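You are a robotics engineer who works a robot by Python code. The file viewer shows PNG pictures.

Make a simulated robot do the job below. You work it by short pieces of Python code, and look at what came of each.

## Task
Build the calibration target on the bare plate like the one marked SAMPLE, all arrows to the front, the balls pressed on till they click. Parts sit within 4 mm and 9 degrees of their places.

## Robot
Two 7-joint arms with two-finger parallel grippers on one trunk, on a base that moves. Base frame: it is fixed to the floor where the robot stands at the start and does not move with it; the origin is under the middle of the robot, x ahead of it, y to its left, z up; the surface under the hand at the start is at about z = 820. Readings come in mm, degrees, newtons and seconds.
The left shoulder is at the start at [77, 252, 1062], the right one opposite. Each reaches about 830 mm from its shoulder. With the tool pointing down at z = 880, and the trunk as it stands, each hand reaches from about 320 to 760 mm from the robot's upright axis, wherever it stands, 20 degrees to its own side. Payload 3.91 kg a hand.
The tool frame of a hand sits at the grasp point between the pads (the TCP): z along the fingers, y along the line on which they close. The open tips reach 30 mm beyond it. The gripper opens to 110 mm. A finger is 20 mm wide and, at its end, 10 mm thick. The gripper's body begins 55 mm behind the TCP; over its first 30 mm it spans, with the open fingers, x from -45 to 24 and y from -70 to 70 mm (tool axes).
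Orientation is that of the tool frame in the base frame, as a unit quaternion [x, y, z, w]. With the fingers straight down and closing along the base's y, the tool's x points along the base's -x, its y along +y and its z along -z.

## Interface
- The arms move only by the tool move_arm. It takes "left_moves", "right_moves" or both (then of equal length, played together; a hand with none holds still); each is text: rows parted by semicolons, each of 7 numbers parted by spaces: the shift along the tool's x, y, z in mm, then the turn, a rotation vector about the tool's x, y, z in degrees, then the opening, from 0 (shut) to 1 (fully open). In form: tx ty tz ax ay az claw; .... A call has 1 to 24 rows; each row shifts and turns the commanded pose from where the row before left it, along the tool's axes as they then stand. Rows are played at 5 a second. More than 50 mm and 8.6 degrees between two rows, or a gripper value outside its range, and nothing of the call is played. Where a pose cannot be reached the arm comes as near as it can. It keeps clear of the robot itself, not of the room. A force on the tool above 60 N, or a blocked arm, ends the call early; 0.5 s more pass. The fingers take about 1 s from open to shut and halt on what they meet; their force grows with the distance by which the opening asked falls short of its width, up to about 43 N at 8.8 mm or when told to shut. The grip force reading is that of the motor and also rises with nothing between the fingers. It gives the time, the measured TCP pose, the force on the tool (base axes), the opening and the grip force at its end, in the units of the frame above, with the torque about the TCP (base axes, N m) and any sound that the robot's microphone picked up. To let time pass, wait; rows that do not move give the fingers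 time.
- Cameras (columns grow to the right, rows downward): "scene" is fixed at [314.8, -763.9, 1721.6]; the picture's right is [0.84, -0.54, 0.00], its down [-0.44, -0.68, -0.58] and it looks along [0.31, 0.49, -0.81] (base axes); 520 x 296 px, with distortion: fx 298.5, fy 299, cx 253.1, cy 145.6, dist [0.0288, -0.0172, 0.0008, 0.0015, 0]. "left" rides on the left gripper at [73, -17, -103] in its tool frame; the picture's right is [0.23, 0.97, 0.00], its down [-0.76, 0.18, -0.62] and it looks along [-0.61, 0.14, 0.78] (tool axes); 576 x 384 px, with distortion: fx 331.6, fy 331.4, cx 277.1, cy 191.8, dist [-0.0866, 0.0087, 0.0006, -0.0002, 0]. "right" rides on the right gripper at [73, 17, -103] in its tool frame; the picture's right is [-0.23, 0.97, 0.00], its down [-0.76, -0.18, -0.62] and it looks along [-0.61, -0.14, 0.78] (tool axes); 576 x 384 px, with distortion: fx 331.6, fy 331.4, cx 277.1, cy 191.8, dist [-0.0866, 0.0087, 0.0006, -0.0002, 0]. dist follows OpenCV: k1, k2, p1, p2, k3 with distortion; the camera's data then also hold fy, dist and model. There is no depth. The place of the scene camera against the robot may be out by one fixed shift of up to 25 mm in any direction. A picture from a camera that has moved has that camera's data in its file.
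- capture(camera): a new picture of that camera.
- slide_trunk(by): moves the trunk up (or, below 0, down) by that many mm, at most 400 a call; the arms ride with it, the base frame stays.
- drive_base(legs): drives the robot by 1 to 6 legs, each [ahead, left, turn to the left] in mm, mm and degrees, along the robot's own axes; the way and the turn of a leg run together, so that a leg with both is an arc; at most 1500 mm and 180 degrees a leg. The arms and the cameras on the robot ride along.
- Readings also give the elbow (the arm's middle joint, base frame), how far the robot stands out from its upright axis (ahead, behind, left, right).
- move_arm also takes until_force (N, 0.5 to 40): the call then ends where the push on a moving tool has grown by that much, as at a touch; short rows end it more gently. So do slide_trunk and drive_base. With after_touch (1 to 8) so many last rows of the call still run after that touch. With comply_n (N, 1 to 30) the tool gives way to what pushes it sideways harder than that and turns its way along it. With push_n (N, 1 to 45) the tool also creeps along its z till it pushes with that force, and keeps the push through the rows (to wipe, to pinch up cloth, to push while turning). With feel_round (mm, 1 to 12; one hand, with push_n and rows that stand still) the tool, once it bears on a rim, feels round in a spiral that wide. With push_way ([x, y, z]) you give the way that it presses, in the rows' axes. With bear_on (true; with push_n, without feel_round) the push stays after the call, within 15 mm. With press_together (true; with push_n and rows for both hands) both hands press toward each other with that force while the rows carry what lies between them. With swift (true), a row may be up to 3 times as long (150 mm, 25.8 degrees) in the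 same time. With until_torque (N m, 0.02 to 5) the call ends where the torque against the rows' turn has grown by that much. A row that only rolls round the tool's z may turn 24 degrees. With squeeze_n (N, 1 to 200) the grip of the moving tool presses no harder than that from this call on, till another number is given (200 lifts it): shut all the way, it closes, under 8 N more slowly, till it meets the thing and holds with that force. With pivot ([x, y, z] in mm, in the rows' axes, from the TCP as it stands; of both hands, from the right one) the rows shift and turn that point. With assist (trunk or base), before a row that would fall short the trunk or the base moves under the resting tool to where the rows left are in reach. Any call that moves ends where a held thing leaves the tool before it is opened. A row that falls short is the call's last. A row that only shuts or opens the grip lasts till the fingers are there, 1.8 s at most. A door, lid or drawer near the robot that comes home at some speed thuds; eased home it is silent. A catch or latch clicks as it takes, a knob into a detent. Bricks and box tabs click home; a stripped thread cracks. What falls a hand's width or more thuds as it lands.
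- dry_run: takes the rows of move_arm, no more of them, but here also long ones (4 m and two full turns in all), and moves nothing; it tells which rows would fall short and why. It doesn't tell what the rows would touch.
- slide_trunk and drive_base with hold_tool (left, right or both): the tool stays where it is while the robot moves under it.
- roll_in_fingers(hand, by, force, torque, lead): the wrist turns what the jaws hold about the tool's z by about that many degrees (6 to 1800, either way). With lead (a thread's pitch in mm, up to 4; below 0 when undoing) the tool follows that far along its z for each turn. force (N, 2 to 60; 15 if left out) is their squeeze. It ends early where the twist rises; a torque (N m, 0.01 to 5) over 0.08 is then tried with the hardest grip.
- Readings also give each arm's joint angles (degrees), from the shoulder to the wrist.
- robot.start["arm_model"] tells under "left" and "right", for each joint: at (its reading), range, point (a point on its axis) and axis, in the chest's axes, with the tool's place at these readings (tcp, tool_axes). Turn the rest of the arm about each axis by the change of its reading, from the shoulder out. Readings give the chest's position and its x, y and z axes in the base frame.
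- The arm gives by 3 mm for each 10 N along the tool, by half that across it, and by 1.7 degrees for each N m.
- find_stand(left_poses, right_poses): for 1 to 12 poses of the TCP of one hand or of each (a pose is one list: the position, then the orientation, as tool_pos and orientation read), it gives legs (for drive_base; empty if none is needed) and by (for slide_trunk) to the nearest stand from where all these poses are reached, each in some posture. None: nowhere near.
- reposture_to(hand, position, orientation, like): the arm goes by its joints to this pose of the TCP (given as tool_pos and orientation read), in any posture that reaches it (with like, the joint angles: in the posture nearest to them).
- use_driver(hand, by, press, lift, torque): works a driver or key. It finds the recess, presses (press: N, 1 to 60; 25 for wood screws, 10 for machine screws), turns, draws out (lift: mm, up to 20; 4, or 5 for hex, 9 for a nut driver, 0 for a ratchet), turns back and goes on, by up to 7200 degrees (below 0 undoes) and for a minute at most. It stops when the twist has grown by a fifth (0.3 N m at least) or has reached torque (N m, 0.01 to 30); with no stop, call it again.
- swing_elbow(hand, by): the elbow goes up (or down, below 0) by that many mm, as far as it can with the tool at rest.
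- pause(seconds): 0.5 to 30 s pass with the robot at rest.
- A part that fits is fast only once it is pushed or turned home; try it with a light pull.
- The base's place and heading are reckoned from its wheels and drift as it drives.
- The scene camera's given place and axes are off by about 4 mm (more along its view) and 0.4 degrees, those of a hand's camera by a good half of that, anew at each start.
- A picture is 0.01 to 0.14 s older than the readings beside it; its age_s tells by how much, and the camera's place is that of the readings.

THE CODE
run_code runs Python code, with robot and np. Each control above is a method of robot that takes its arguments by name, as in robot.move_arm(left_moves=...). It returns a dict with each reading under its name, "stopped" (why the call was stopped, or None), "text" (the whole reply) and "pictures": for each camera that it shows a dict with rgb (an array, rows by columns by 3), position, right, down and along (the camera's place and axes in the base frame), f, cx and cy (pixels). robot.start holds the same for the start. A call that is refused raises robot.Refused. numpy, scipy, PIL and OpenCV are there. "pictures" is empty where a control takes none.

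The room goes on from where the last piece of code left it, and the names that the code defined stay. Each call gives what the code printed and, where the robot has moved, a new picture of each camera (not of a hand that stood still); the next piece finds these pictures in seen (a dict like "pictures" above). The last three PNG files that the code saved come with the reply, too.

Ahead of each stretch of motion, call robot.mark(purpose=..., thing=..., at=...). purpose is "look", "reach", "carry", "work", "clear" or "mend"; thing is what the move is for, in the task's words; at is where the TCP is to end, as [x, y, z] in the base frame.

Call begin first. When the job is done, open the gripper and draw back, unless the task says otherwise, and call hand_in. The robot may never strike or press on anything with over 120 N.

Request:
begin()

```text
The code runs in /workdir/runs/start0.
clock: 0.0
left_tool_pos: [432.1, -4.7, 1101.1]
left_orientation: [0.0, 1.0, 0.0, 0.0]
left_contact_force: [-0.4, 0.7, 0.2]
left_moment: [-0.01, -0.02, 0.01]
left_finger_gap: 109.7
left_finger_force: 0.2
left_joint angles: [140.3, 9.2, -71.2, 90.1, -70.9, 110.6, -92.6]
left_elbow: [389.1, 277.0, 1174.7]
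right_tool_pos: [342.1, -363.1, 1078.6]
right_orientation: [-0.001, 1.0, 0.0, 0.0]
right_contact_force: [-0.3, -0.3, -0.3]
right_moment: [0.01, -0.02, 0.0]
right_finger_gap: 109.9
right_finger_force: 0.1
right_joint angles: [36.9, 118.8, 21.1, 124.0, 128.1, -93.1, 39.4]
right_elbow: [89.7, -537.0, 1233.9]
trunk travel left (down, up): [-325.0, 189.0]
robot x, y, heading: [1.2, -0.8, 0.2]
stands out: [485.0, 311.0, 344.0, 619.0]
chest position: [60.5, 0.5, 1073.5]
chest axes: [[0.8457, 0.0, -0.5337], [0.0, 1.0, 0.0], [0.5337, 0.0, 0.8457]]
at 0 s; pictures: scene, right, left
```

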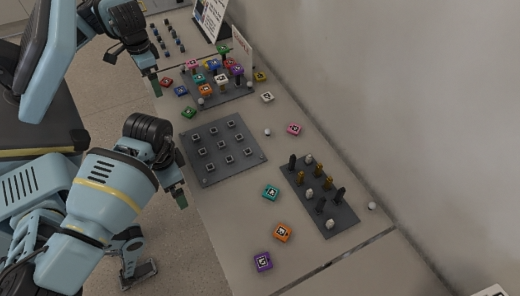

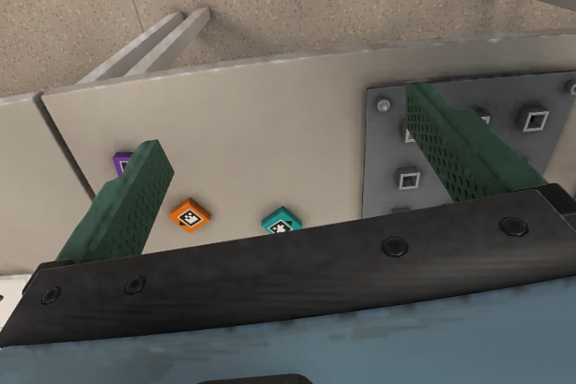

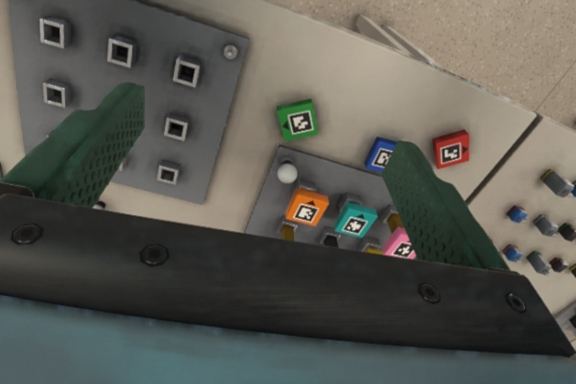

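```python
import cv2
from PIL import Image
st=robot.start
print(st.keys())
P=st['pictures']
for k,v in P.items():
    print(k,{a:(b if a!='rgb' else b.shape) for a,b in v.items()})
def save(img,name,s=1,box=None):
    im=Image.fromarray(img)
    if box: im=im.crop(box)
    im=im.resize((int(im.width*s),int(im.height*s)),Image.BICUBIC)
    im.save(name)
save(P['scene']['rgb'],'a.png',5,(130,0,410,296))
save(P['left']['rgb'],'b.png',2.5)
save(P['right']['rgb'],'c.png',2.5)
print(st['arm_model'])
```

```text
dict_keys(['stopped', 'text', 'clock', 'left_tool_pos', 'left_orientation', 'left_contact_force', 'left_moment', 'left_finger_gap', 'left_finger_force', 'left_joint angles', 'left_elbow', 'right_tool_pos', 'right_orientation', 'right_contact_force', 'right_moment', 'right_finger_gap', 'right_finger_force', 'right_joint angles', 'right_elbow', 'trunk travel left (down, up)', 'robot x, y, heading', 'stands out', 'chest position', 'chest axes', 'pictures', 'arm_model'])
scene {'position': array([ 314.8, -763.9, 1721.6]), 'right': array([ 0.8439, -0.5366,  0.    ]), 'down': array([-0.4354, -0.6848, -0.5844]), 'along': array([ 0.3136,  0.4932, -0.8115]), 'f': 298.5, 'cx': 253.1, 'cy': 145.6, 'fy': 299.0, 'dist': array([ 0.0288, -0.0172,  0.0008,  0.0015,  0.    ]), 'model': 'radial', 'age_s': 0.06, 'rgb': (296, 520, 3)}
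right {'position': array([ 270.1, -345.7, 1182.7]), 'right': array([0.2271, 0.9739, 0.0017]), 'down': array([ 0.7608, -0.1785,  0.624 ]), 'along': array([ 0.608 , -0.1405, -0.7814]), 'f': 331.6, 'cx': 277.1, 'cy': 191.8, 'fy': 331.4, 'dist': array([-0.0866,  0.0087,  0.0006, -0.0002,  0.    ]), 'model': 'radial', 'age_s': 0.041, 'rgb': (384, 576, 3)}
left {'position': array([ 360.4,  -22.2, 1204.4]), 'right': array([-0.2273,  0.9738,  0.0013]), 'down': array([0.7617, 0.1769, 0.6233]), 'along': array([ 0.6068,  0.1426, -0.782 ]), 'f': 331.6, 'cx': 277.1, 'cy': 191.8, 'fy': 331.4, 'dist': array([-0.0866,  0.0087,  0.0006, -0.0002,  0.    ]), 'model': 'radial', 'age_s': 0.044, 'rgb': (384, 576, 3)}
{'left': {'at': [140.3, 9.23, -71.24, 90.11, -70.9, 110.61, -92.61], 'range': [[-66.0, 170.0], [-23.0, 147.0], [-147.0, 147.0], [2.0, 144.0], [-164.0, 164.0], [-115.0, 115.0], [-172.0, 172.0]], 'point': [[20.0, 182.0, 0.0], [20.0, 252.0, 0.0], [82.9, 268.0, 75.8], [225.3, 277.3, 262.4], [229.3, 190.2, 316.8], [197.6, -5.1, 383.8], [227.0, -5.1, 337.3]], 'axis': [[0.0, -1.0, 0.0], [-0.7694, 0.0, 0.6387], [-0.6305, -0.1604, -0.7595], [0.7615, -0.3174, -0.5651], [0.1516, 0.9349, -0.3208], [0.8446, 0.0461, 0.5334], [-0.534, 0.0002, 0.8455]], 'slides': [False, False, False, False, False, False, False], 'tcp': [299.1, -5.2, 223.1], 'tool_axes': [[-0.8455, -0.0006, -0.534], [-0.0004, 1.0, -0.0005], [0.534, -0.0002, -0.8455]]}, 'right': {'at': [36.92, 118.85, 21.14, 124.01, 128.13, -93.11, 39.4], 'range': [[-66.0, 170.0], [-23.0, 147.0], [-147.0, 147.0], [2.0, 144.0], [-164.0, 164.0], [-115.0, 115.0], [-172.0, 172.0]], 'point': [[20.0, -182.0, 0.0], [20.0, -252.0, 0.0], [-8.9, -339.5, 38.5], [-59.8, -538.3, 152.8], [3.6, -494.8, 221.0], [133.7, -362.3, 316.7], [163.1, -362.3, 270.2]], 'axis':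 [[0.0, -1.0, 0.0], [-0.7995, 0.0, -0.6007], [-0.2898, -0.8759, 0.3857], [-0.7791, 0.45, 0.4365], [0.6229, 0.6342, 0.4581], [0.5367, -0.7724, 0.3396], [0.5345, -0.0002, -0.8452]], 'slides': [False, False, False, False, False, False, False], 'tcp': [235.3, -362.4, 156.1], 'tool_axes': [[-0.8452, -0.0005, -0.5345], [-0.0003, 1.0, -0.0004], [0.5345, -0.0002, -0.8452]]}}
at 0 s; pictures: a.png, b.png, c.png
```

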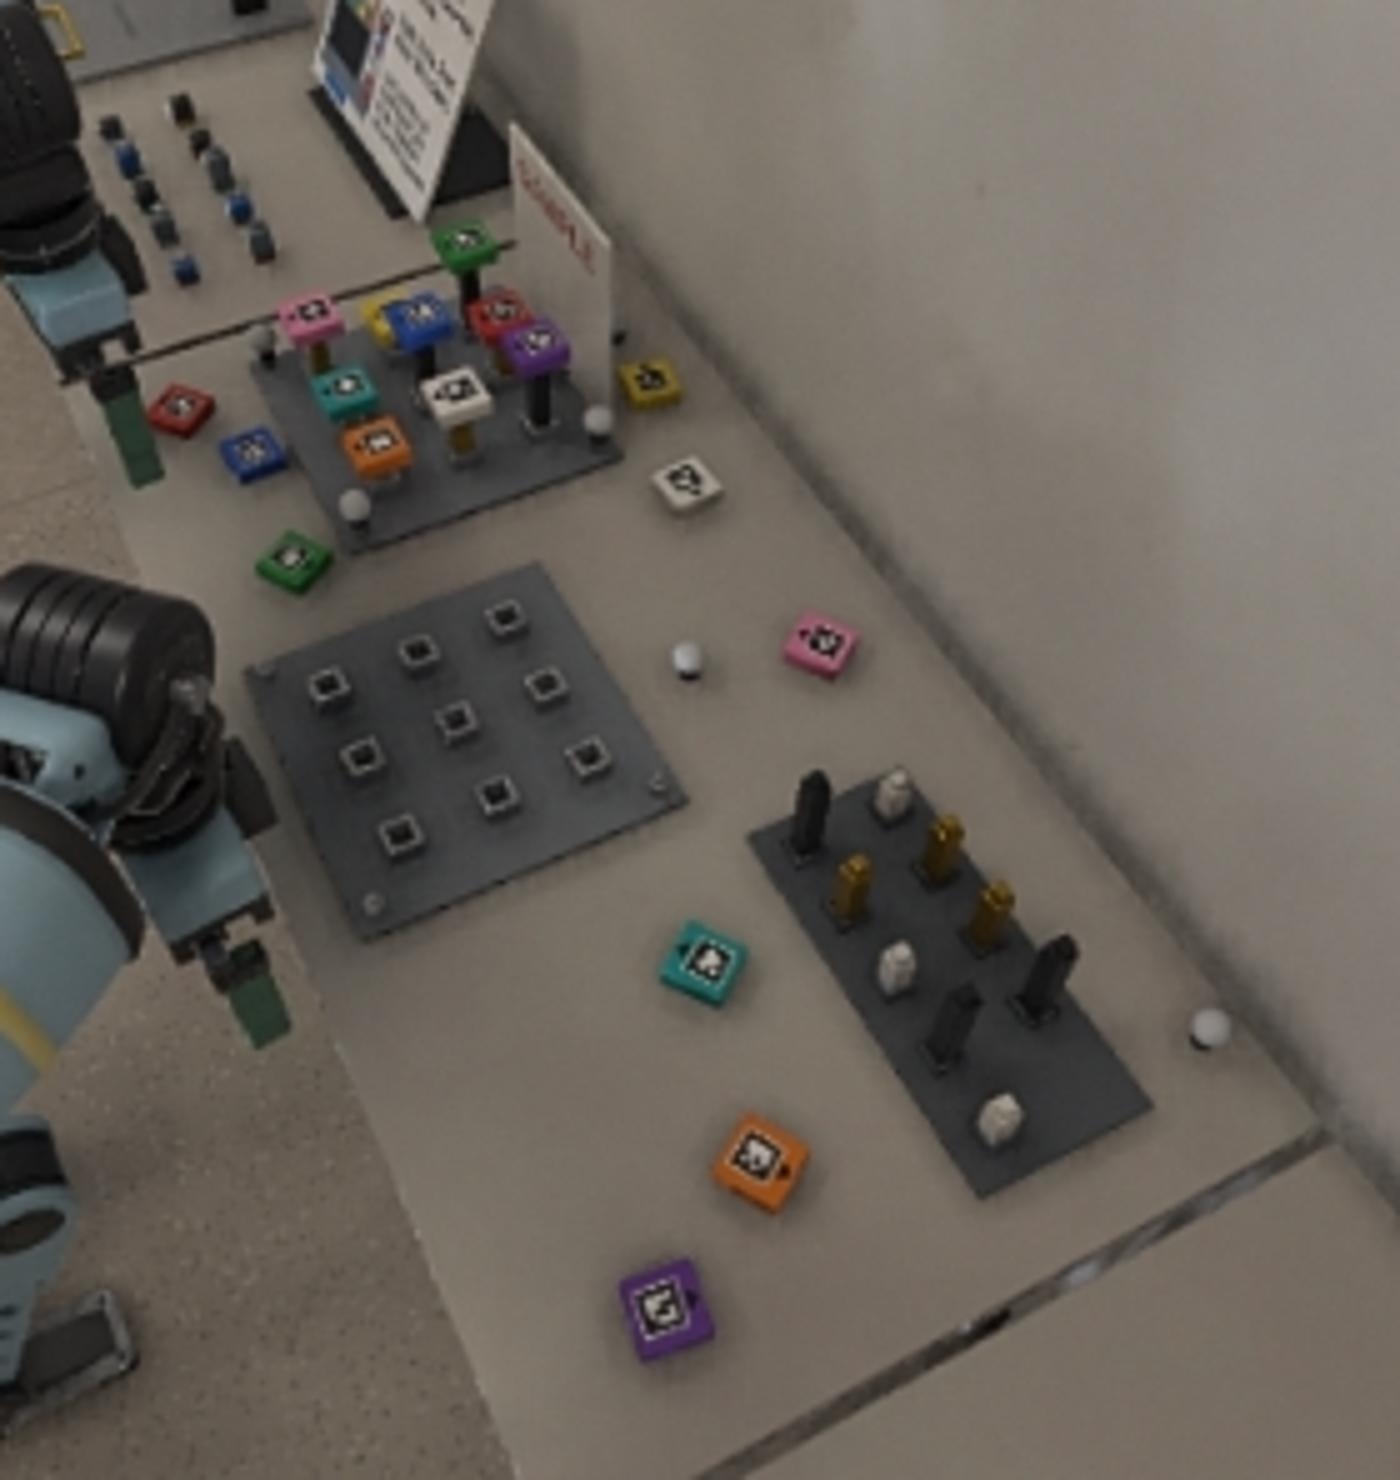

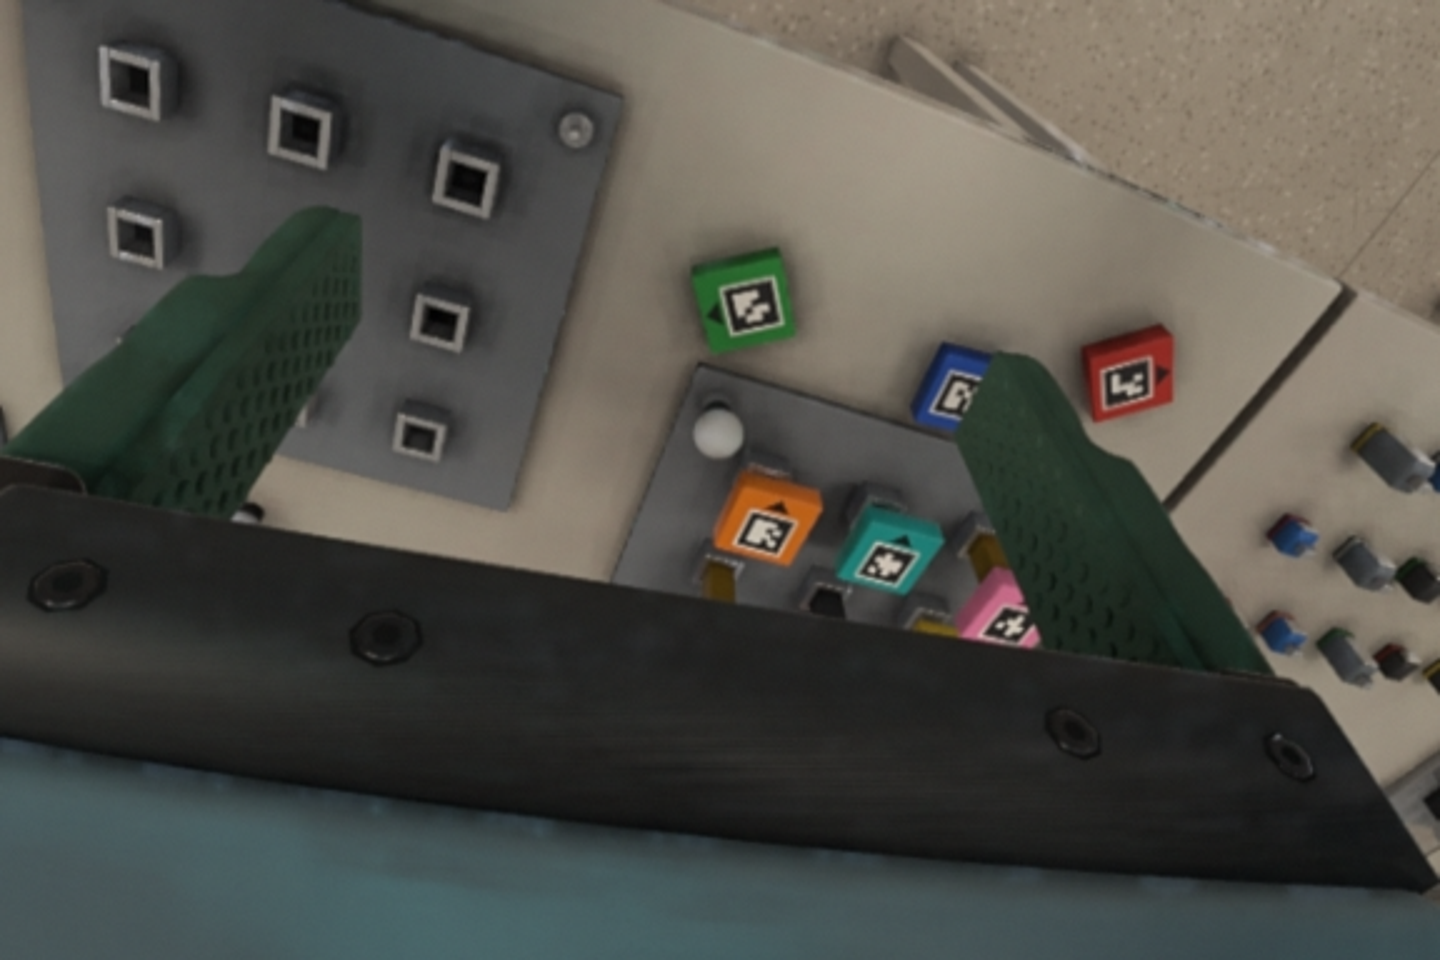

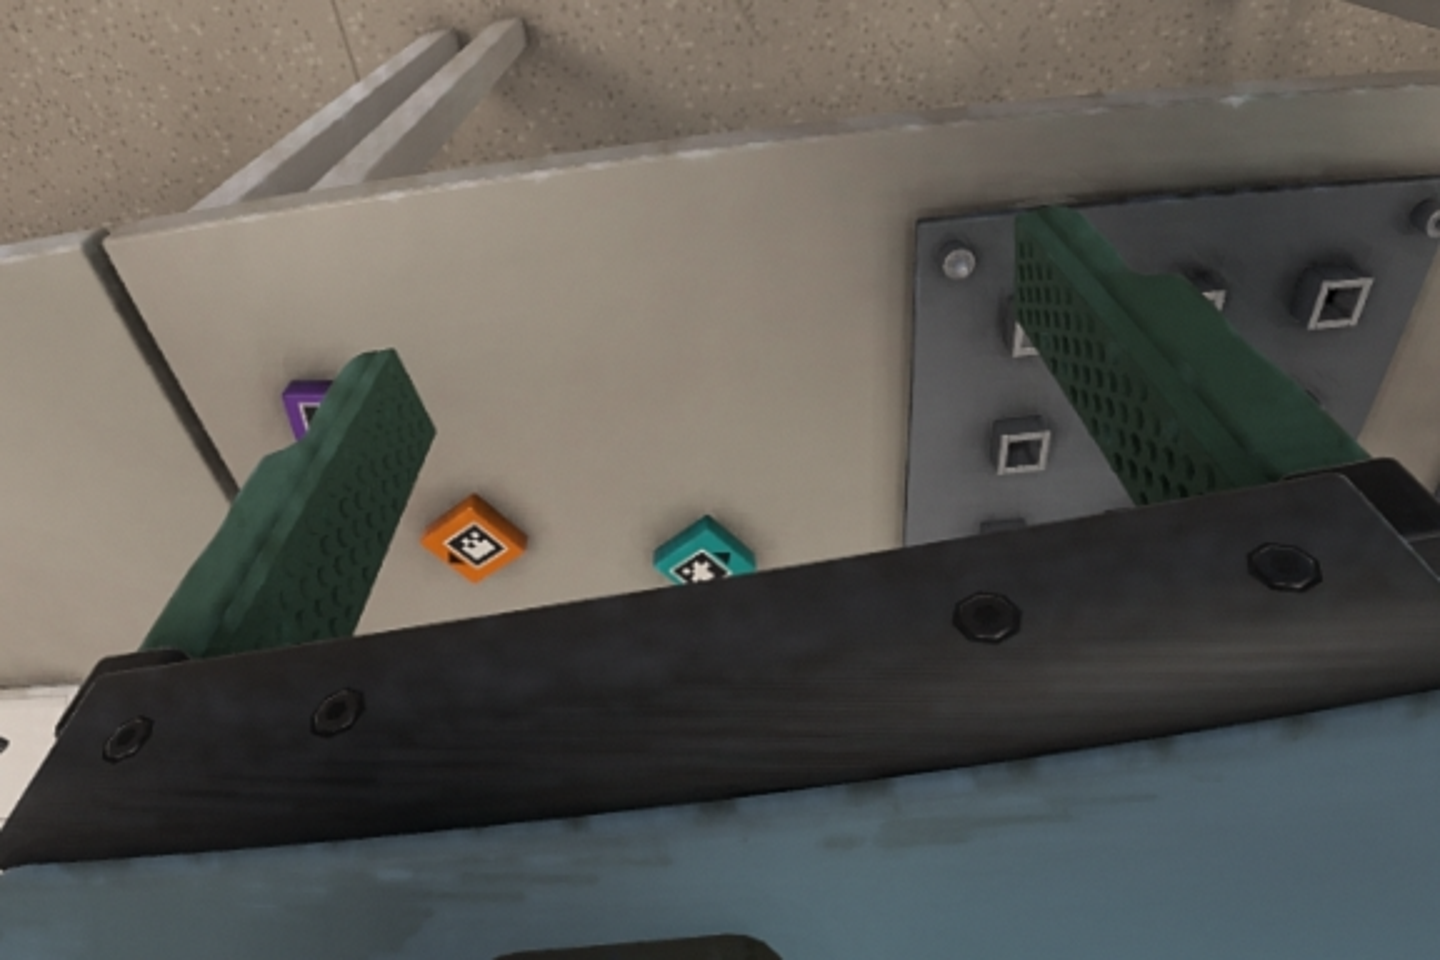

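```python
from scipy.spatial.transform import Rotation as R
def avgcap(cam,n=8):
    ims=[]
    for i in range(n):
        r=robot.capture(camera=cam)
        p=r['pictures'][cam]
        ims.append(p['rgb'].astype(np.float32))
    p=dict(p); p['rgb']=np.clip(np.mean(ims,0)+.5,0,255).astype(np.uint8); p['f32']=np.mean(ims,0)
    p['read']={k:v for k,v in r.items() if k not in('pictures','text')}
    return p
def Kof(p): return np.array([[p['f'],0,p['cx']],[0,p['fy'],p['cy']],[0,0,1.]])
def Rof(p): return np.array([p['right'],p['down'],p['along']],float)
def ray(p,uv):
    uv=np.array(uv,float).reshape(-1,1,2)
    n=cv2.undistortPointsIter(uv,Kof(p),np.array(p['dist'],float),None,None,(3,50,1e-9)).reshape(-1,2)
    d=np.c_[n,np.ones(len(n))]@Rof(p)
    return d/np.linalg.norm(d,axis=1,keepdims=True)
def onz(p,uv,z):
    d=ray(p,uv); t=(z-p['position'][2])/d[:,2]
    o=p['position']+d*t[:,None]
    return o[0] if np.ndim(uv)==1 else o
def proj(p,X):
    X0=np.array(X,float); X=X0.reshape(-1,3)
    c=(X-p['position'])@Rof(p).T
    x=c[:,0]/c[:,2]; y=c[:,1]/c[:,2]; k1,k2,p1,p2,k3=p['dist']; r2=x*x+y*y
    g=1+k1*r2+k2*r2**2+k3*r2**3
    xd=x*g+2*p1*x*y+p2*(r2+2*x*x); yd=y*g+p1*(r2+2*y*y)+2*p2*x*y
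    o=np.c_[p['f']*xd+p['cx'],p['fy']*yd+p['cy']]
    return o[0] if X0.ndim==1 else o
def tri(obs):
    A=np.zeros((3,3));b=np.zeros(3)
    for p,uv in obs:
        d=ray(p,uv)[0]; M=np.eye(3)-np.outer(d,d); A+=M; b+=M@p['position']
    X=np.linalg.solve(A,b)
    return X,[np.round(proj(p,X)-np.array(uv),1) for p,uv in obs]
def ortho(p,z,xr,yr,s=2,name=None,grid=50):
    # top view: up = +x, left = +y
    xs=np.arange(xr[1],xr[0],-1/s); ys=np.arange(yr[1],yr[0],-1/s)
    Y,X=np.meshgrid(ys,xs)
    uv=proj(p,np.c_[X.ravel(),Y.ravel(),np.full(X.size,z)]).astype(np.float32)
    o=cv2.remap(p['rgb'],uv[:,0].reshape(X.shape),uv[:,1].reshape(X.shape),cv2.INTER_CUBIC)
    if grid:
        for x in range(int(np.ceil(xr[0]/grid))*grid,int(xr[1])+1,grid):
            r=int(round((xr[1]-x)*s)); cv2.line(o,(0,r),(12,r),(255,255,0),1); cv2.putText(o,str(x),(14,r+4),0,0.45,(255,255,0),1)
            for y in range(int(np.ceil(yr[0]/grid))*grid,int(yr[1])+1,grid):
                c=int(round((yr[1]-y)*s)); cv2.drawMarker(o,(c,r),(255,255,0),cv2.MARKER_CROSS,5,1)
        for y in range(int(np.ceil(yr[0]/grid))*grid,int(yr[1])+1,grid):
            c=int(round((yr[1]-y)*s)); cv2.putText(o,str(y),(c-14,14),0,0.45,(255,255,0),1)
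    if name: Image.fromarray(o).save(name)
    return o
S0=avgcap('scene',16); L0=avgcap('left'); R0=avgcap('right')
print(S0['read']['clock'],L0['read']['clock'])
ortho(S0,820,(280,850),(-560,360),1.6,'a.png')
save(S0['rgb'],'b.png',11,(150,15,280,120))
save(S0['rgb'],'c.png',11,(260,135,390,250))
```

```text
Traceback (most recent call last):
  File "code2", line 53, in <module>
    print(S0['read']['clock'],L0['read']['clock'])
          ~~~~~~~~~~^^^^^^^^^
KeyError: 'clock'
at 0 s; pictures: none, as the robot has not moved
```

```python
print(S0['read'])
ortho(S0,820,(280,850),(-560,360),1.6,'a.png')
save(S0['rgb'],'b.png',11,(150,15,280,120))
save(S0['rgb'],'c.png',11,(260,135,390,250))
```

```text
{'stopped': None, 'taken': ''}
at 0 s; pictures: a.png, b.png, c.png
```

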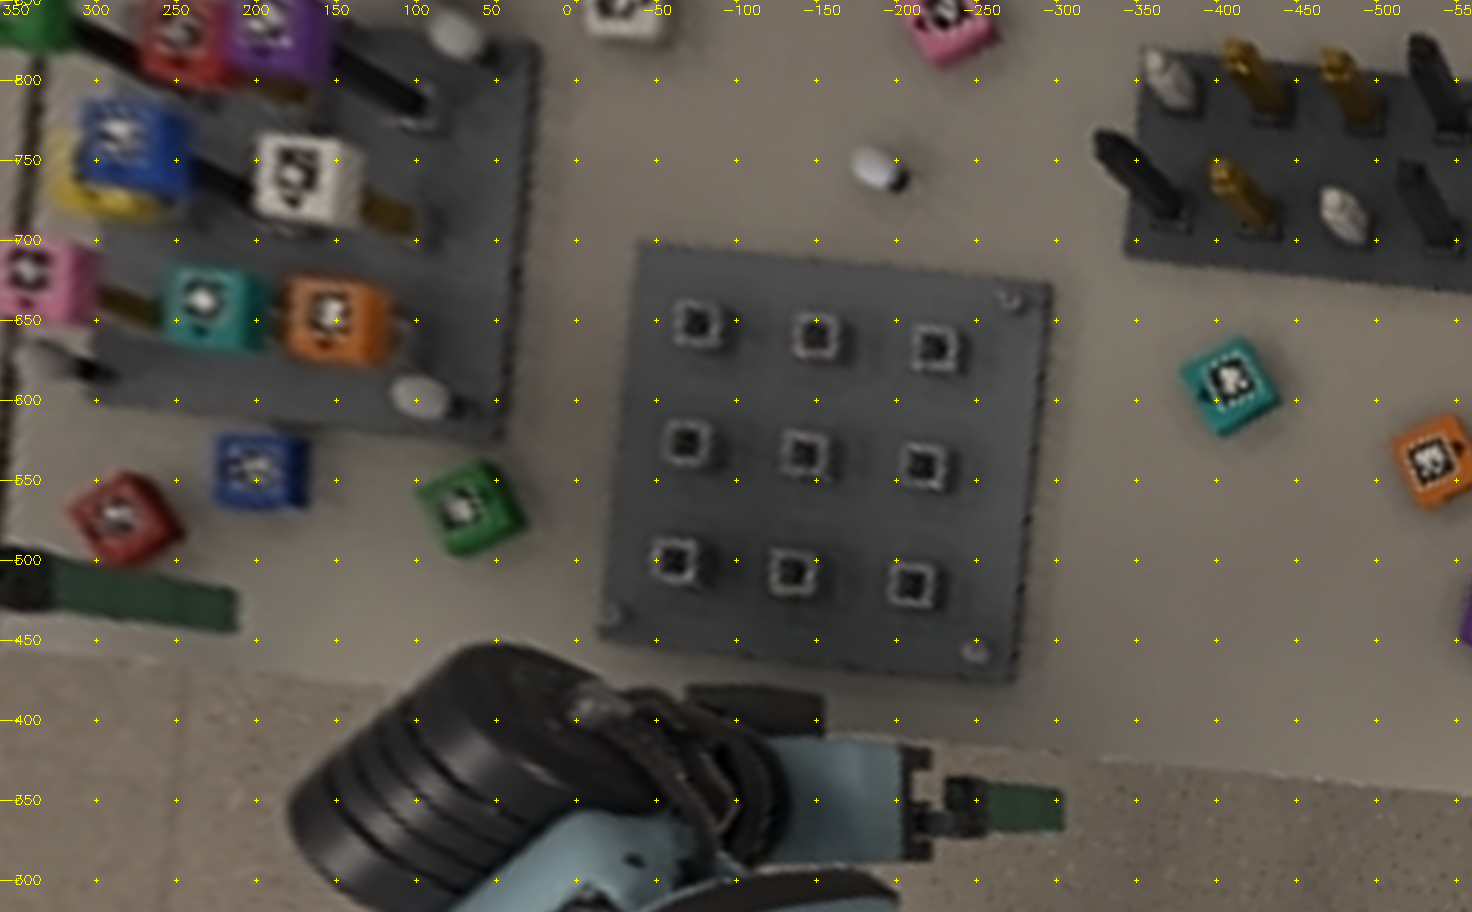

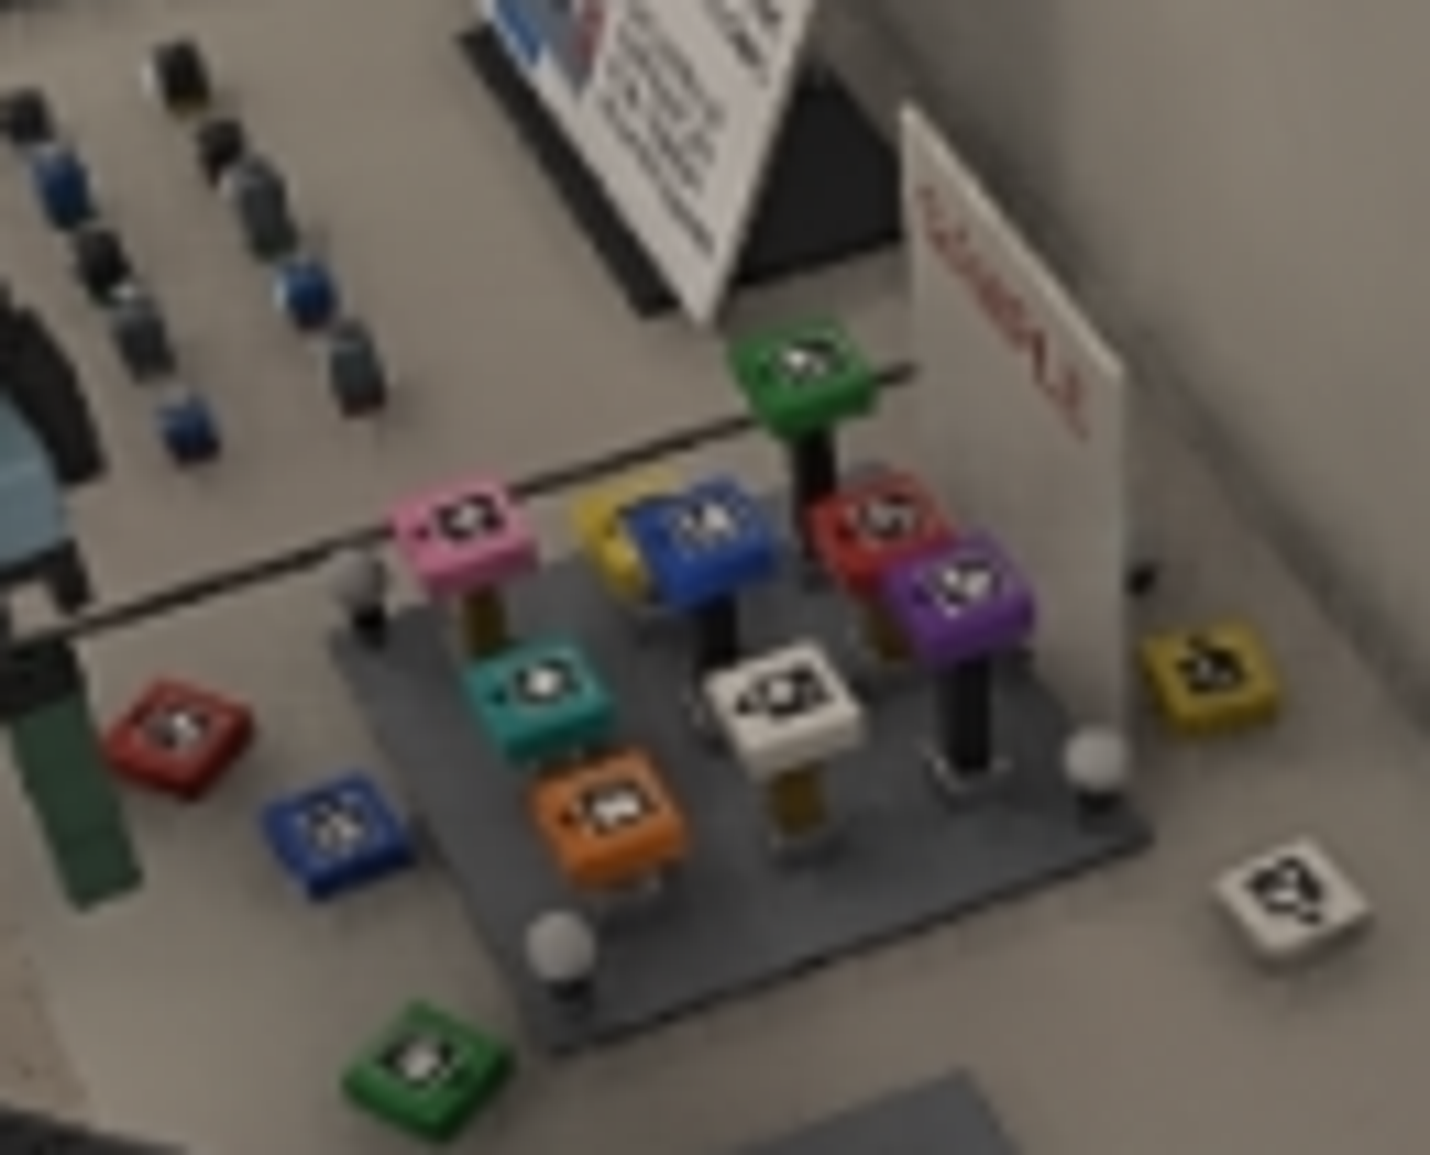

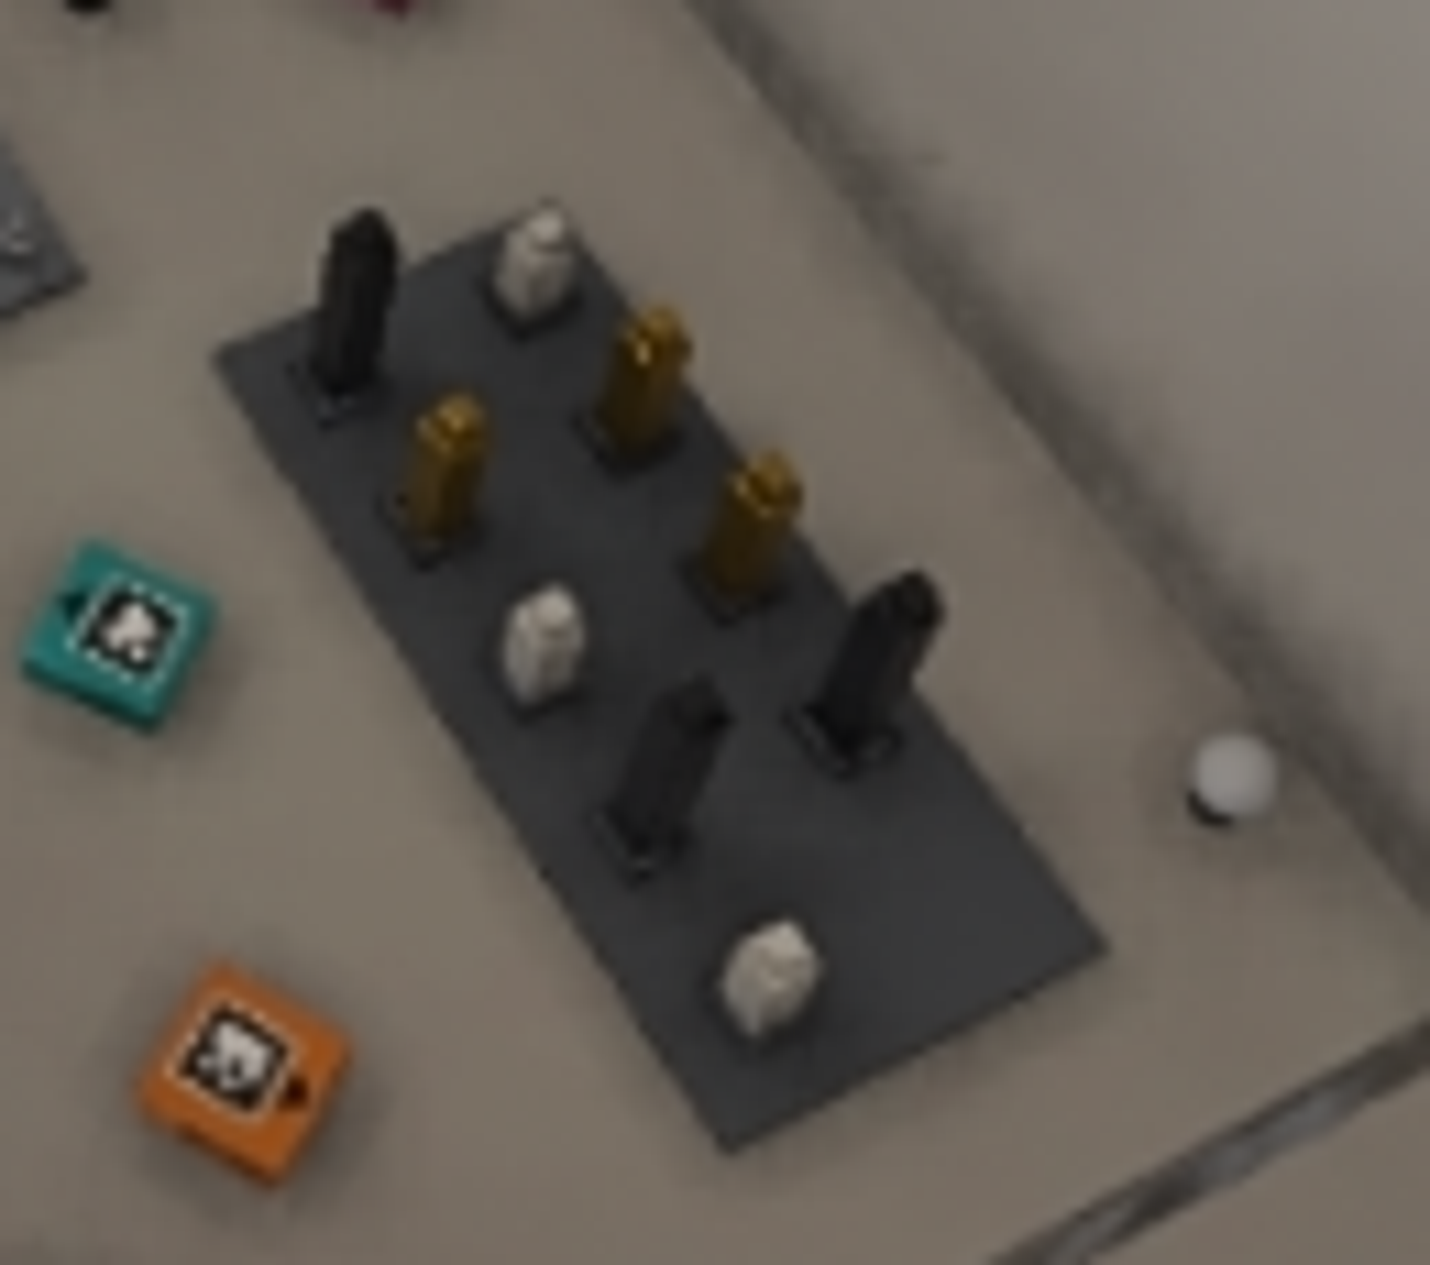

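```python
ortho(S0,820,(250,1150),(-800,500),1.15,'a.png')
ortho(L0,820,(350,750),(-350,350),2.1,'b.png')
ortho(R0,820,(300,700),(-700,0),2.1,'c.png')
```

```text
at 0 s; pictures: a.png, b.png, c.png
```

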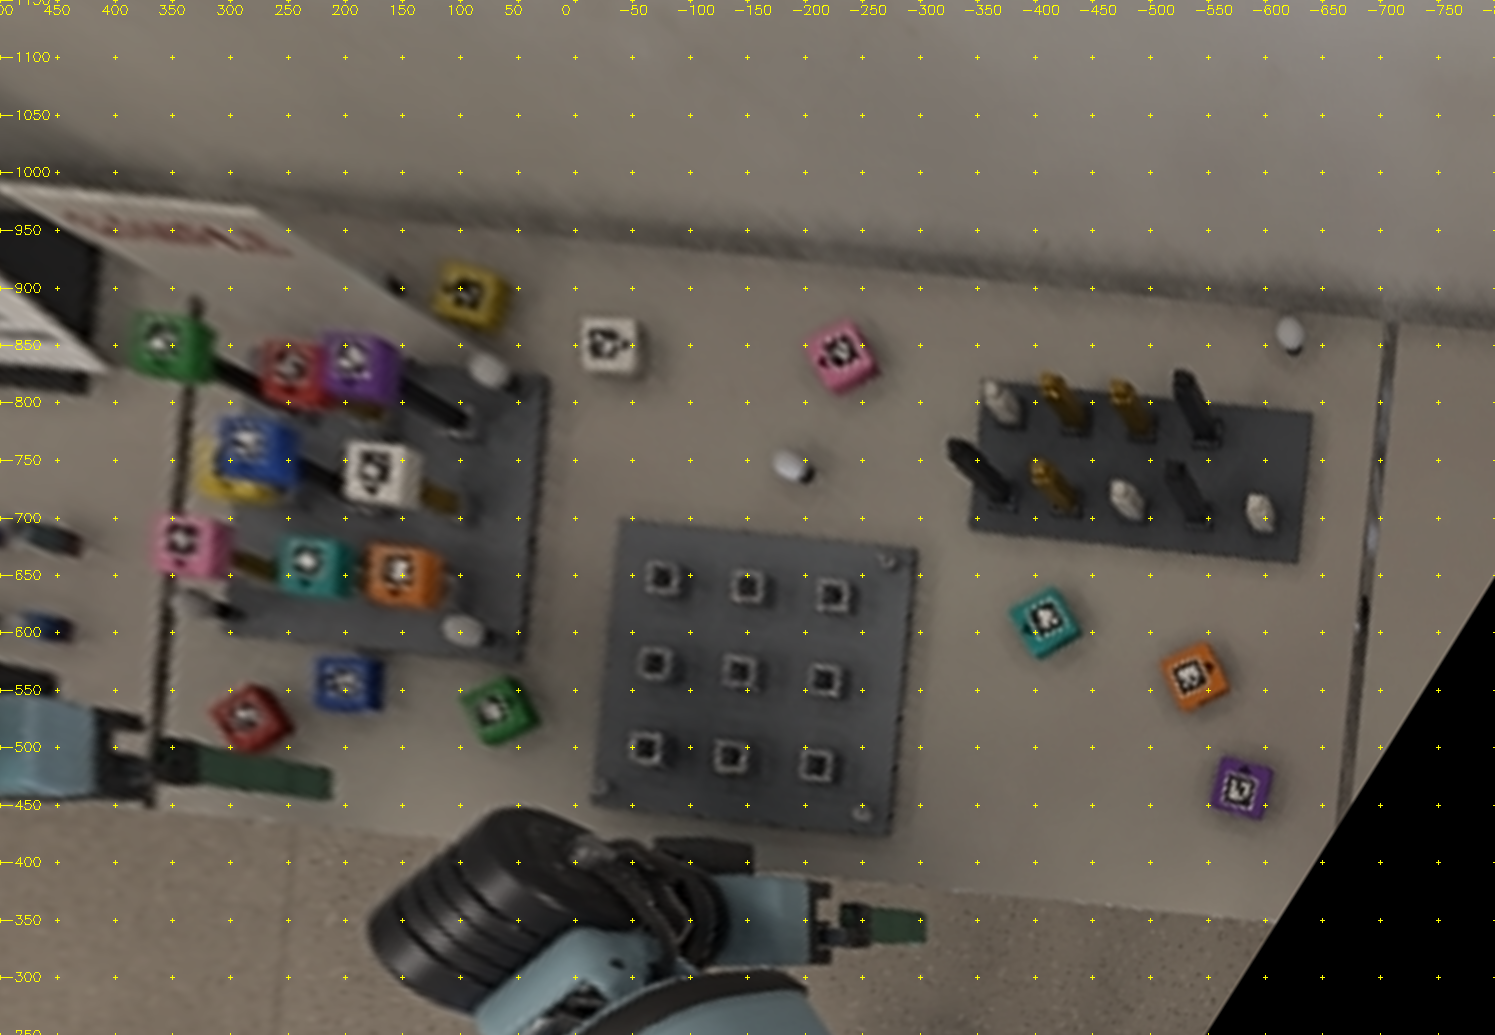

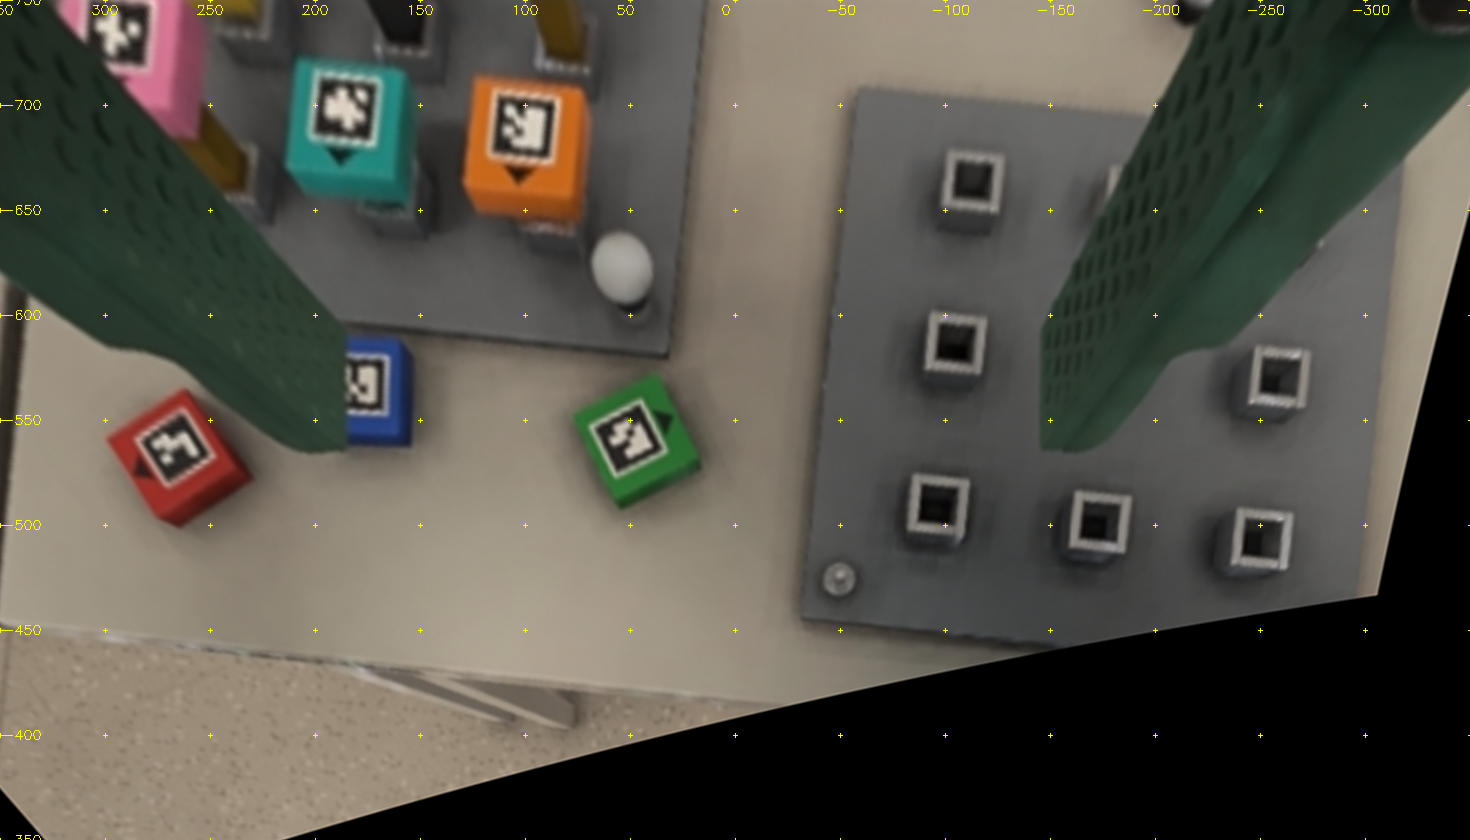

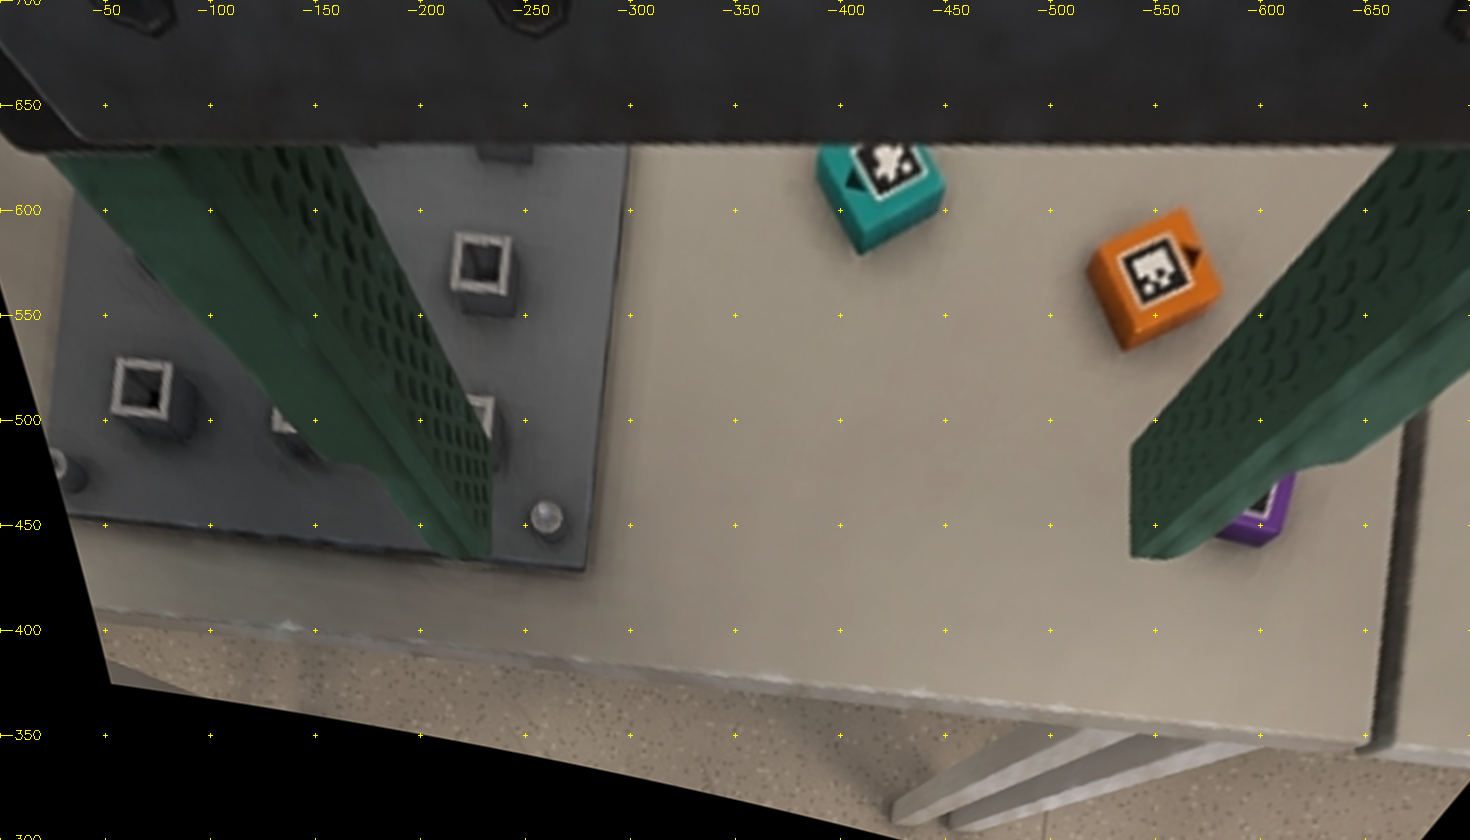

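```python
def u(x,y,s=2.5,o=(0,0)): return ((x+.5)/s-.5+o[0],(y+.5)/s-.5+o[1])
print(tri([(L0,u(466,180)),(R0,u(1339,302))]))
print(tri([(L0,u(136,235)),(R0,u(1023,451))]))
print(tri([(L0,u(575,129)),(R0,u(1438,217))]))
save(S0['rgb'],'a.png',12,(172,105,275,195))
save(L0['rgb'],'b.png',5,(0,0,280,220))
save(R0['rgb'],'c.png',5,(340,50,576,230))
```

```text
(array([495.78833067, -90.23695144, 849.28384316]), [array([ 0.4, -0.8]), array([-0.2,  0.9])])
(array([ 550.53406829, -238.801436  ,  850.3686348 ]), [array([ 0.7, -1.4]), array([-0.1,  1.4])])
(array([464.91166382, -47.50197738, 843.80828474]), [array([ 0.9, -1.9]), array([-0.5,  1.9])])
at 0 s; pictures: a.png, b.png, c.png
```

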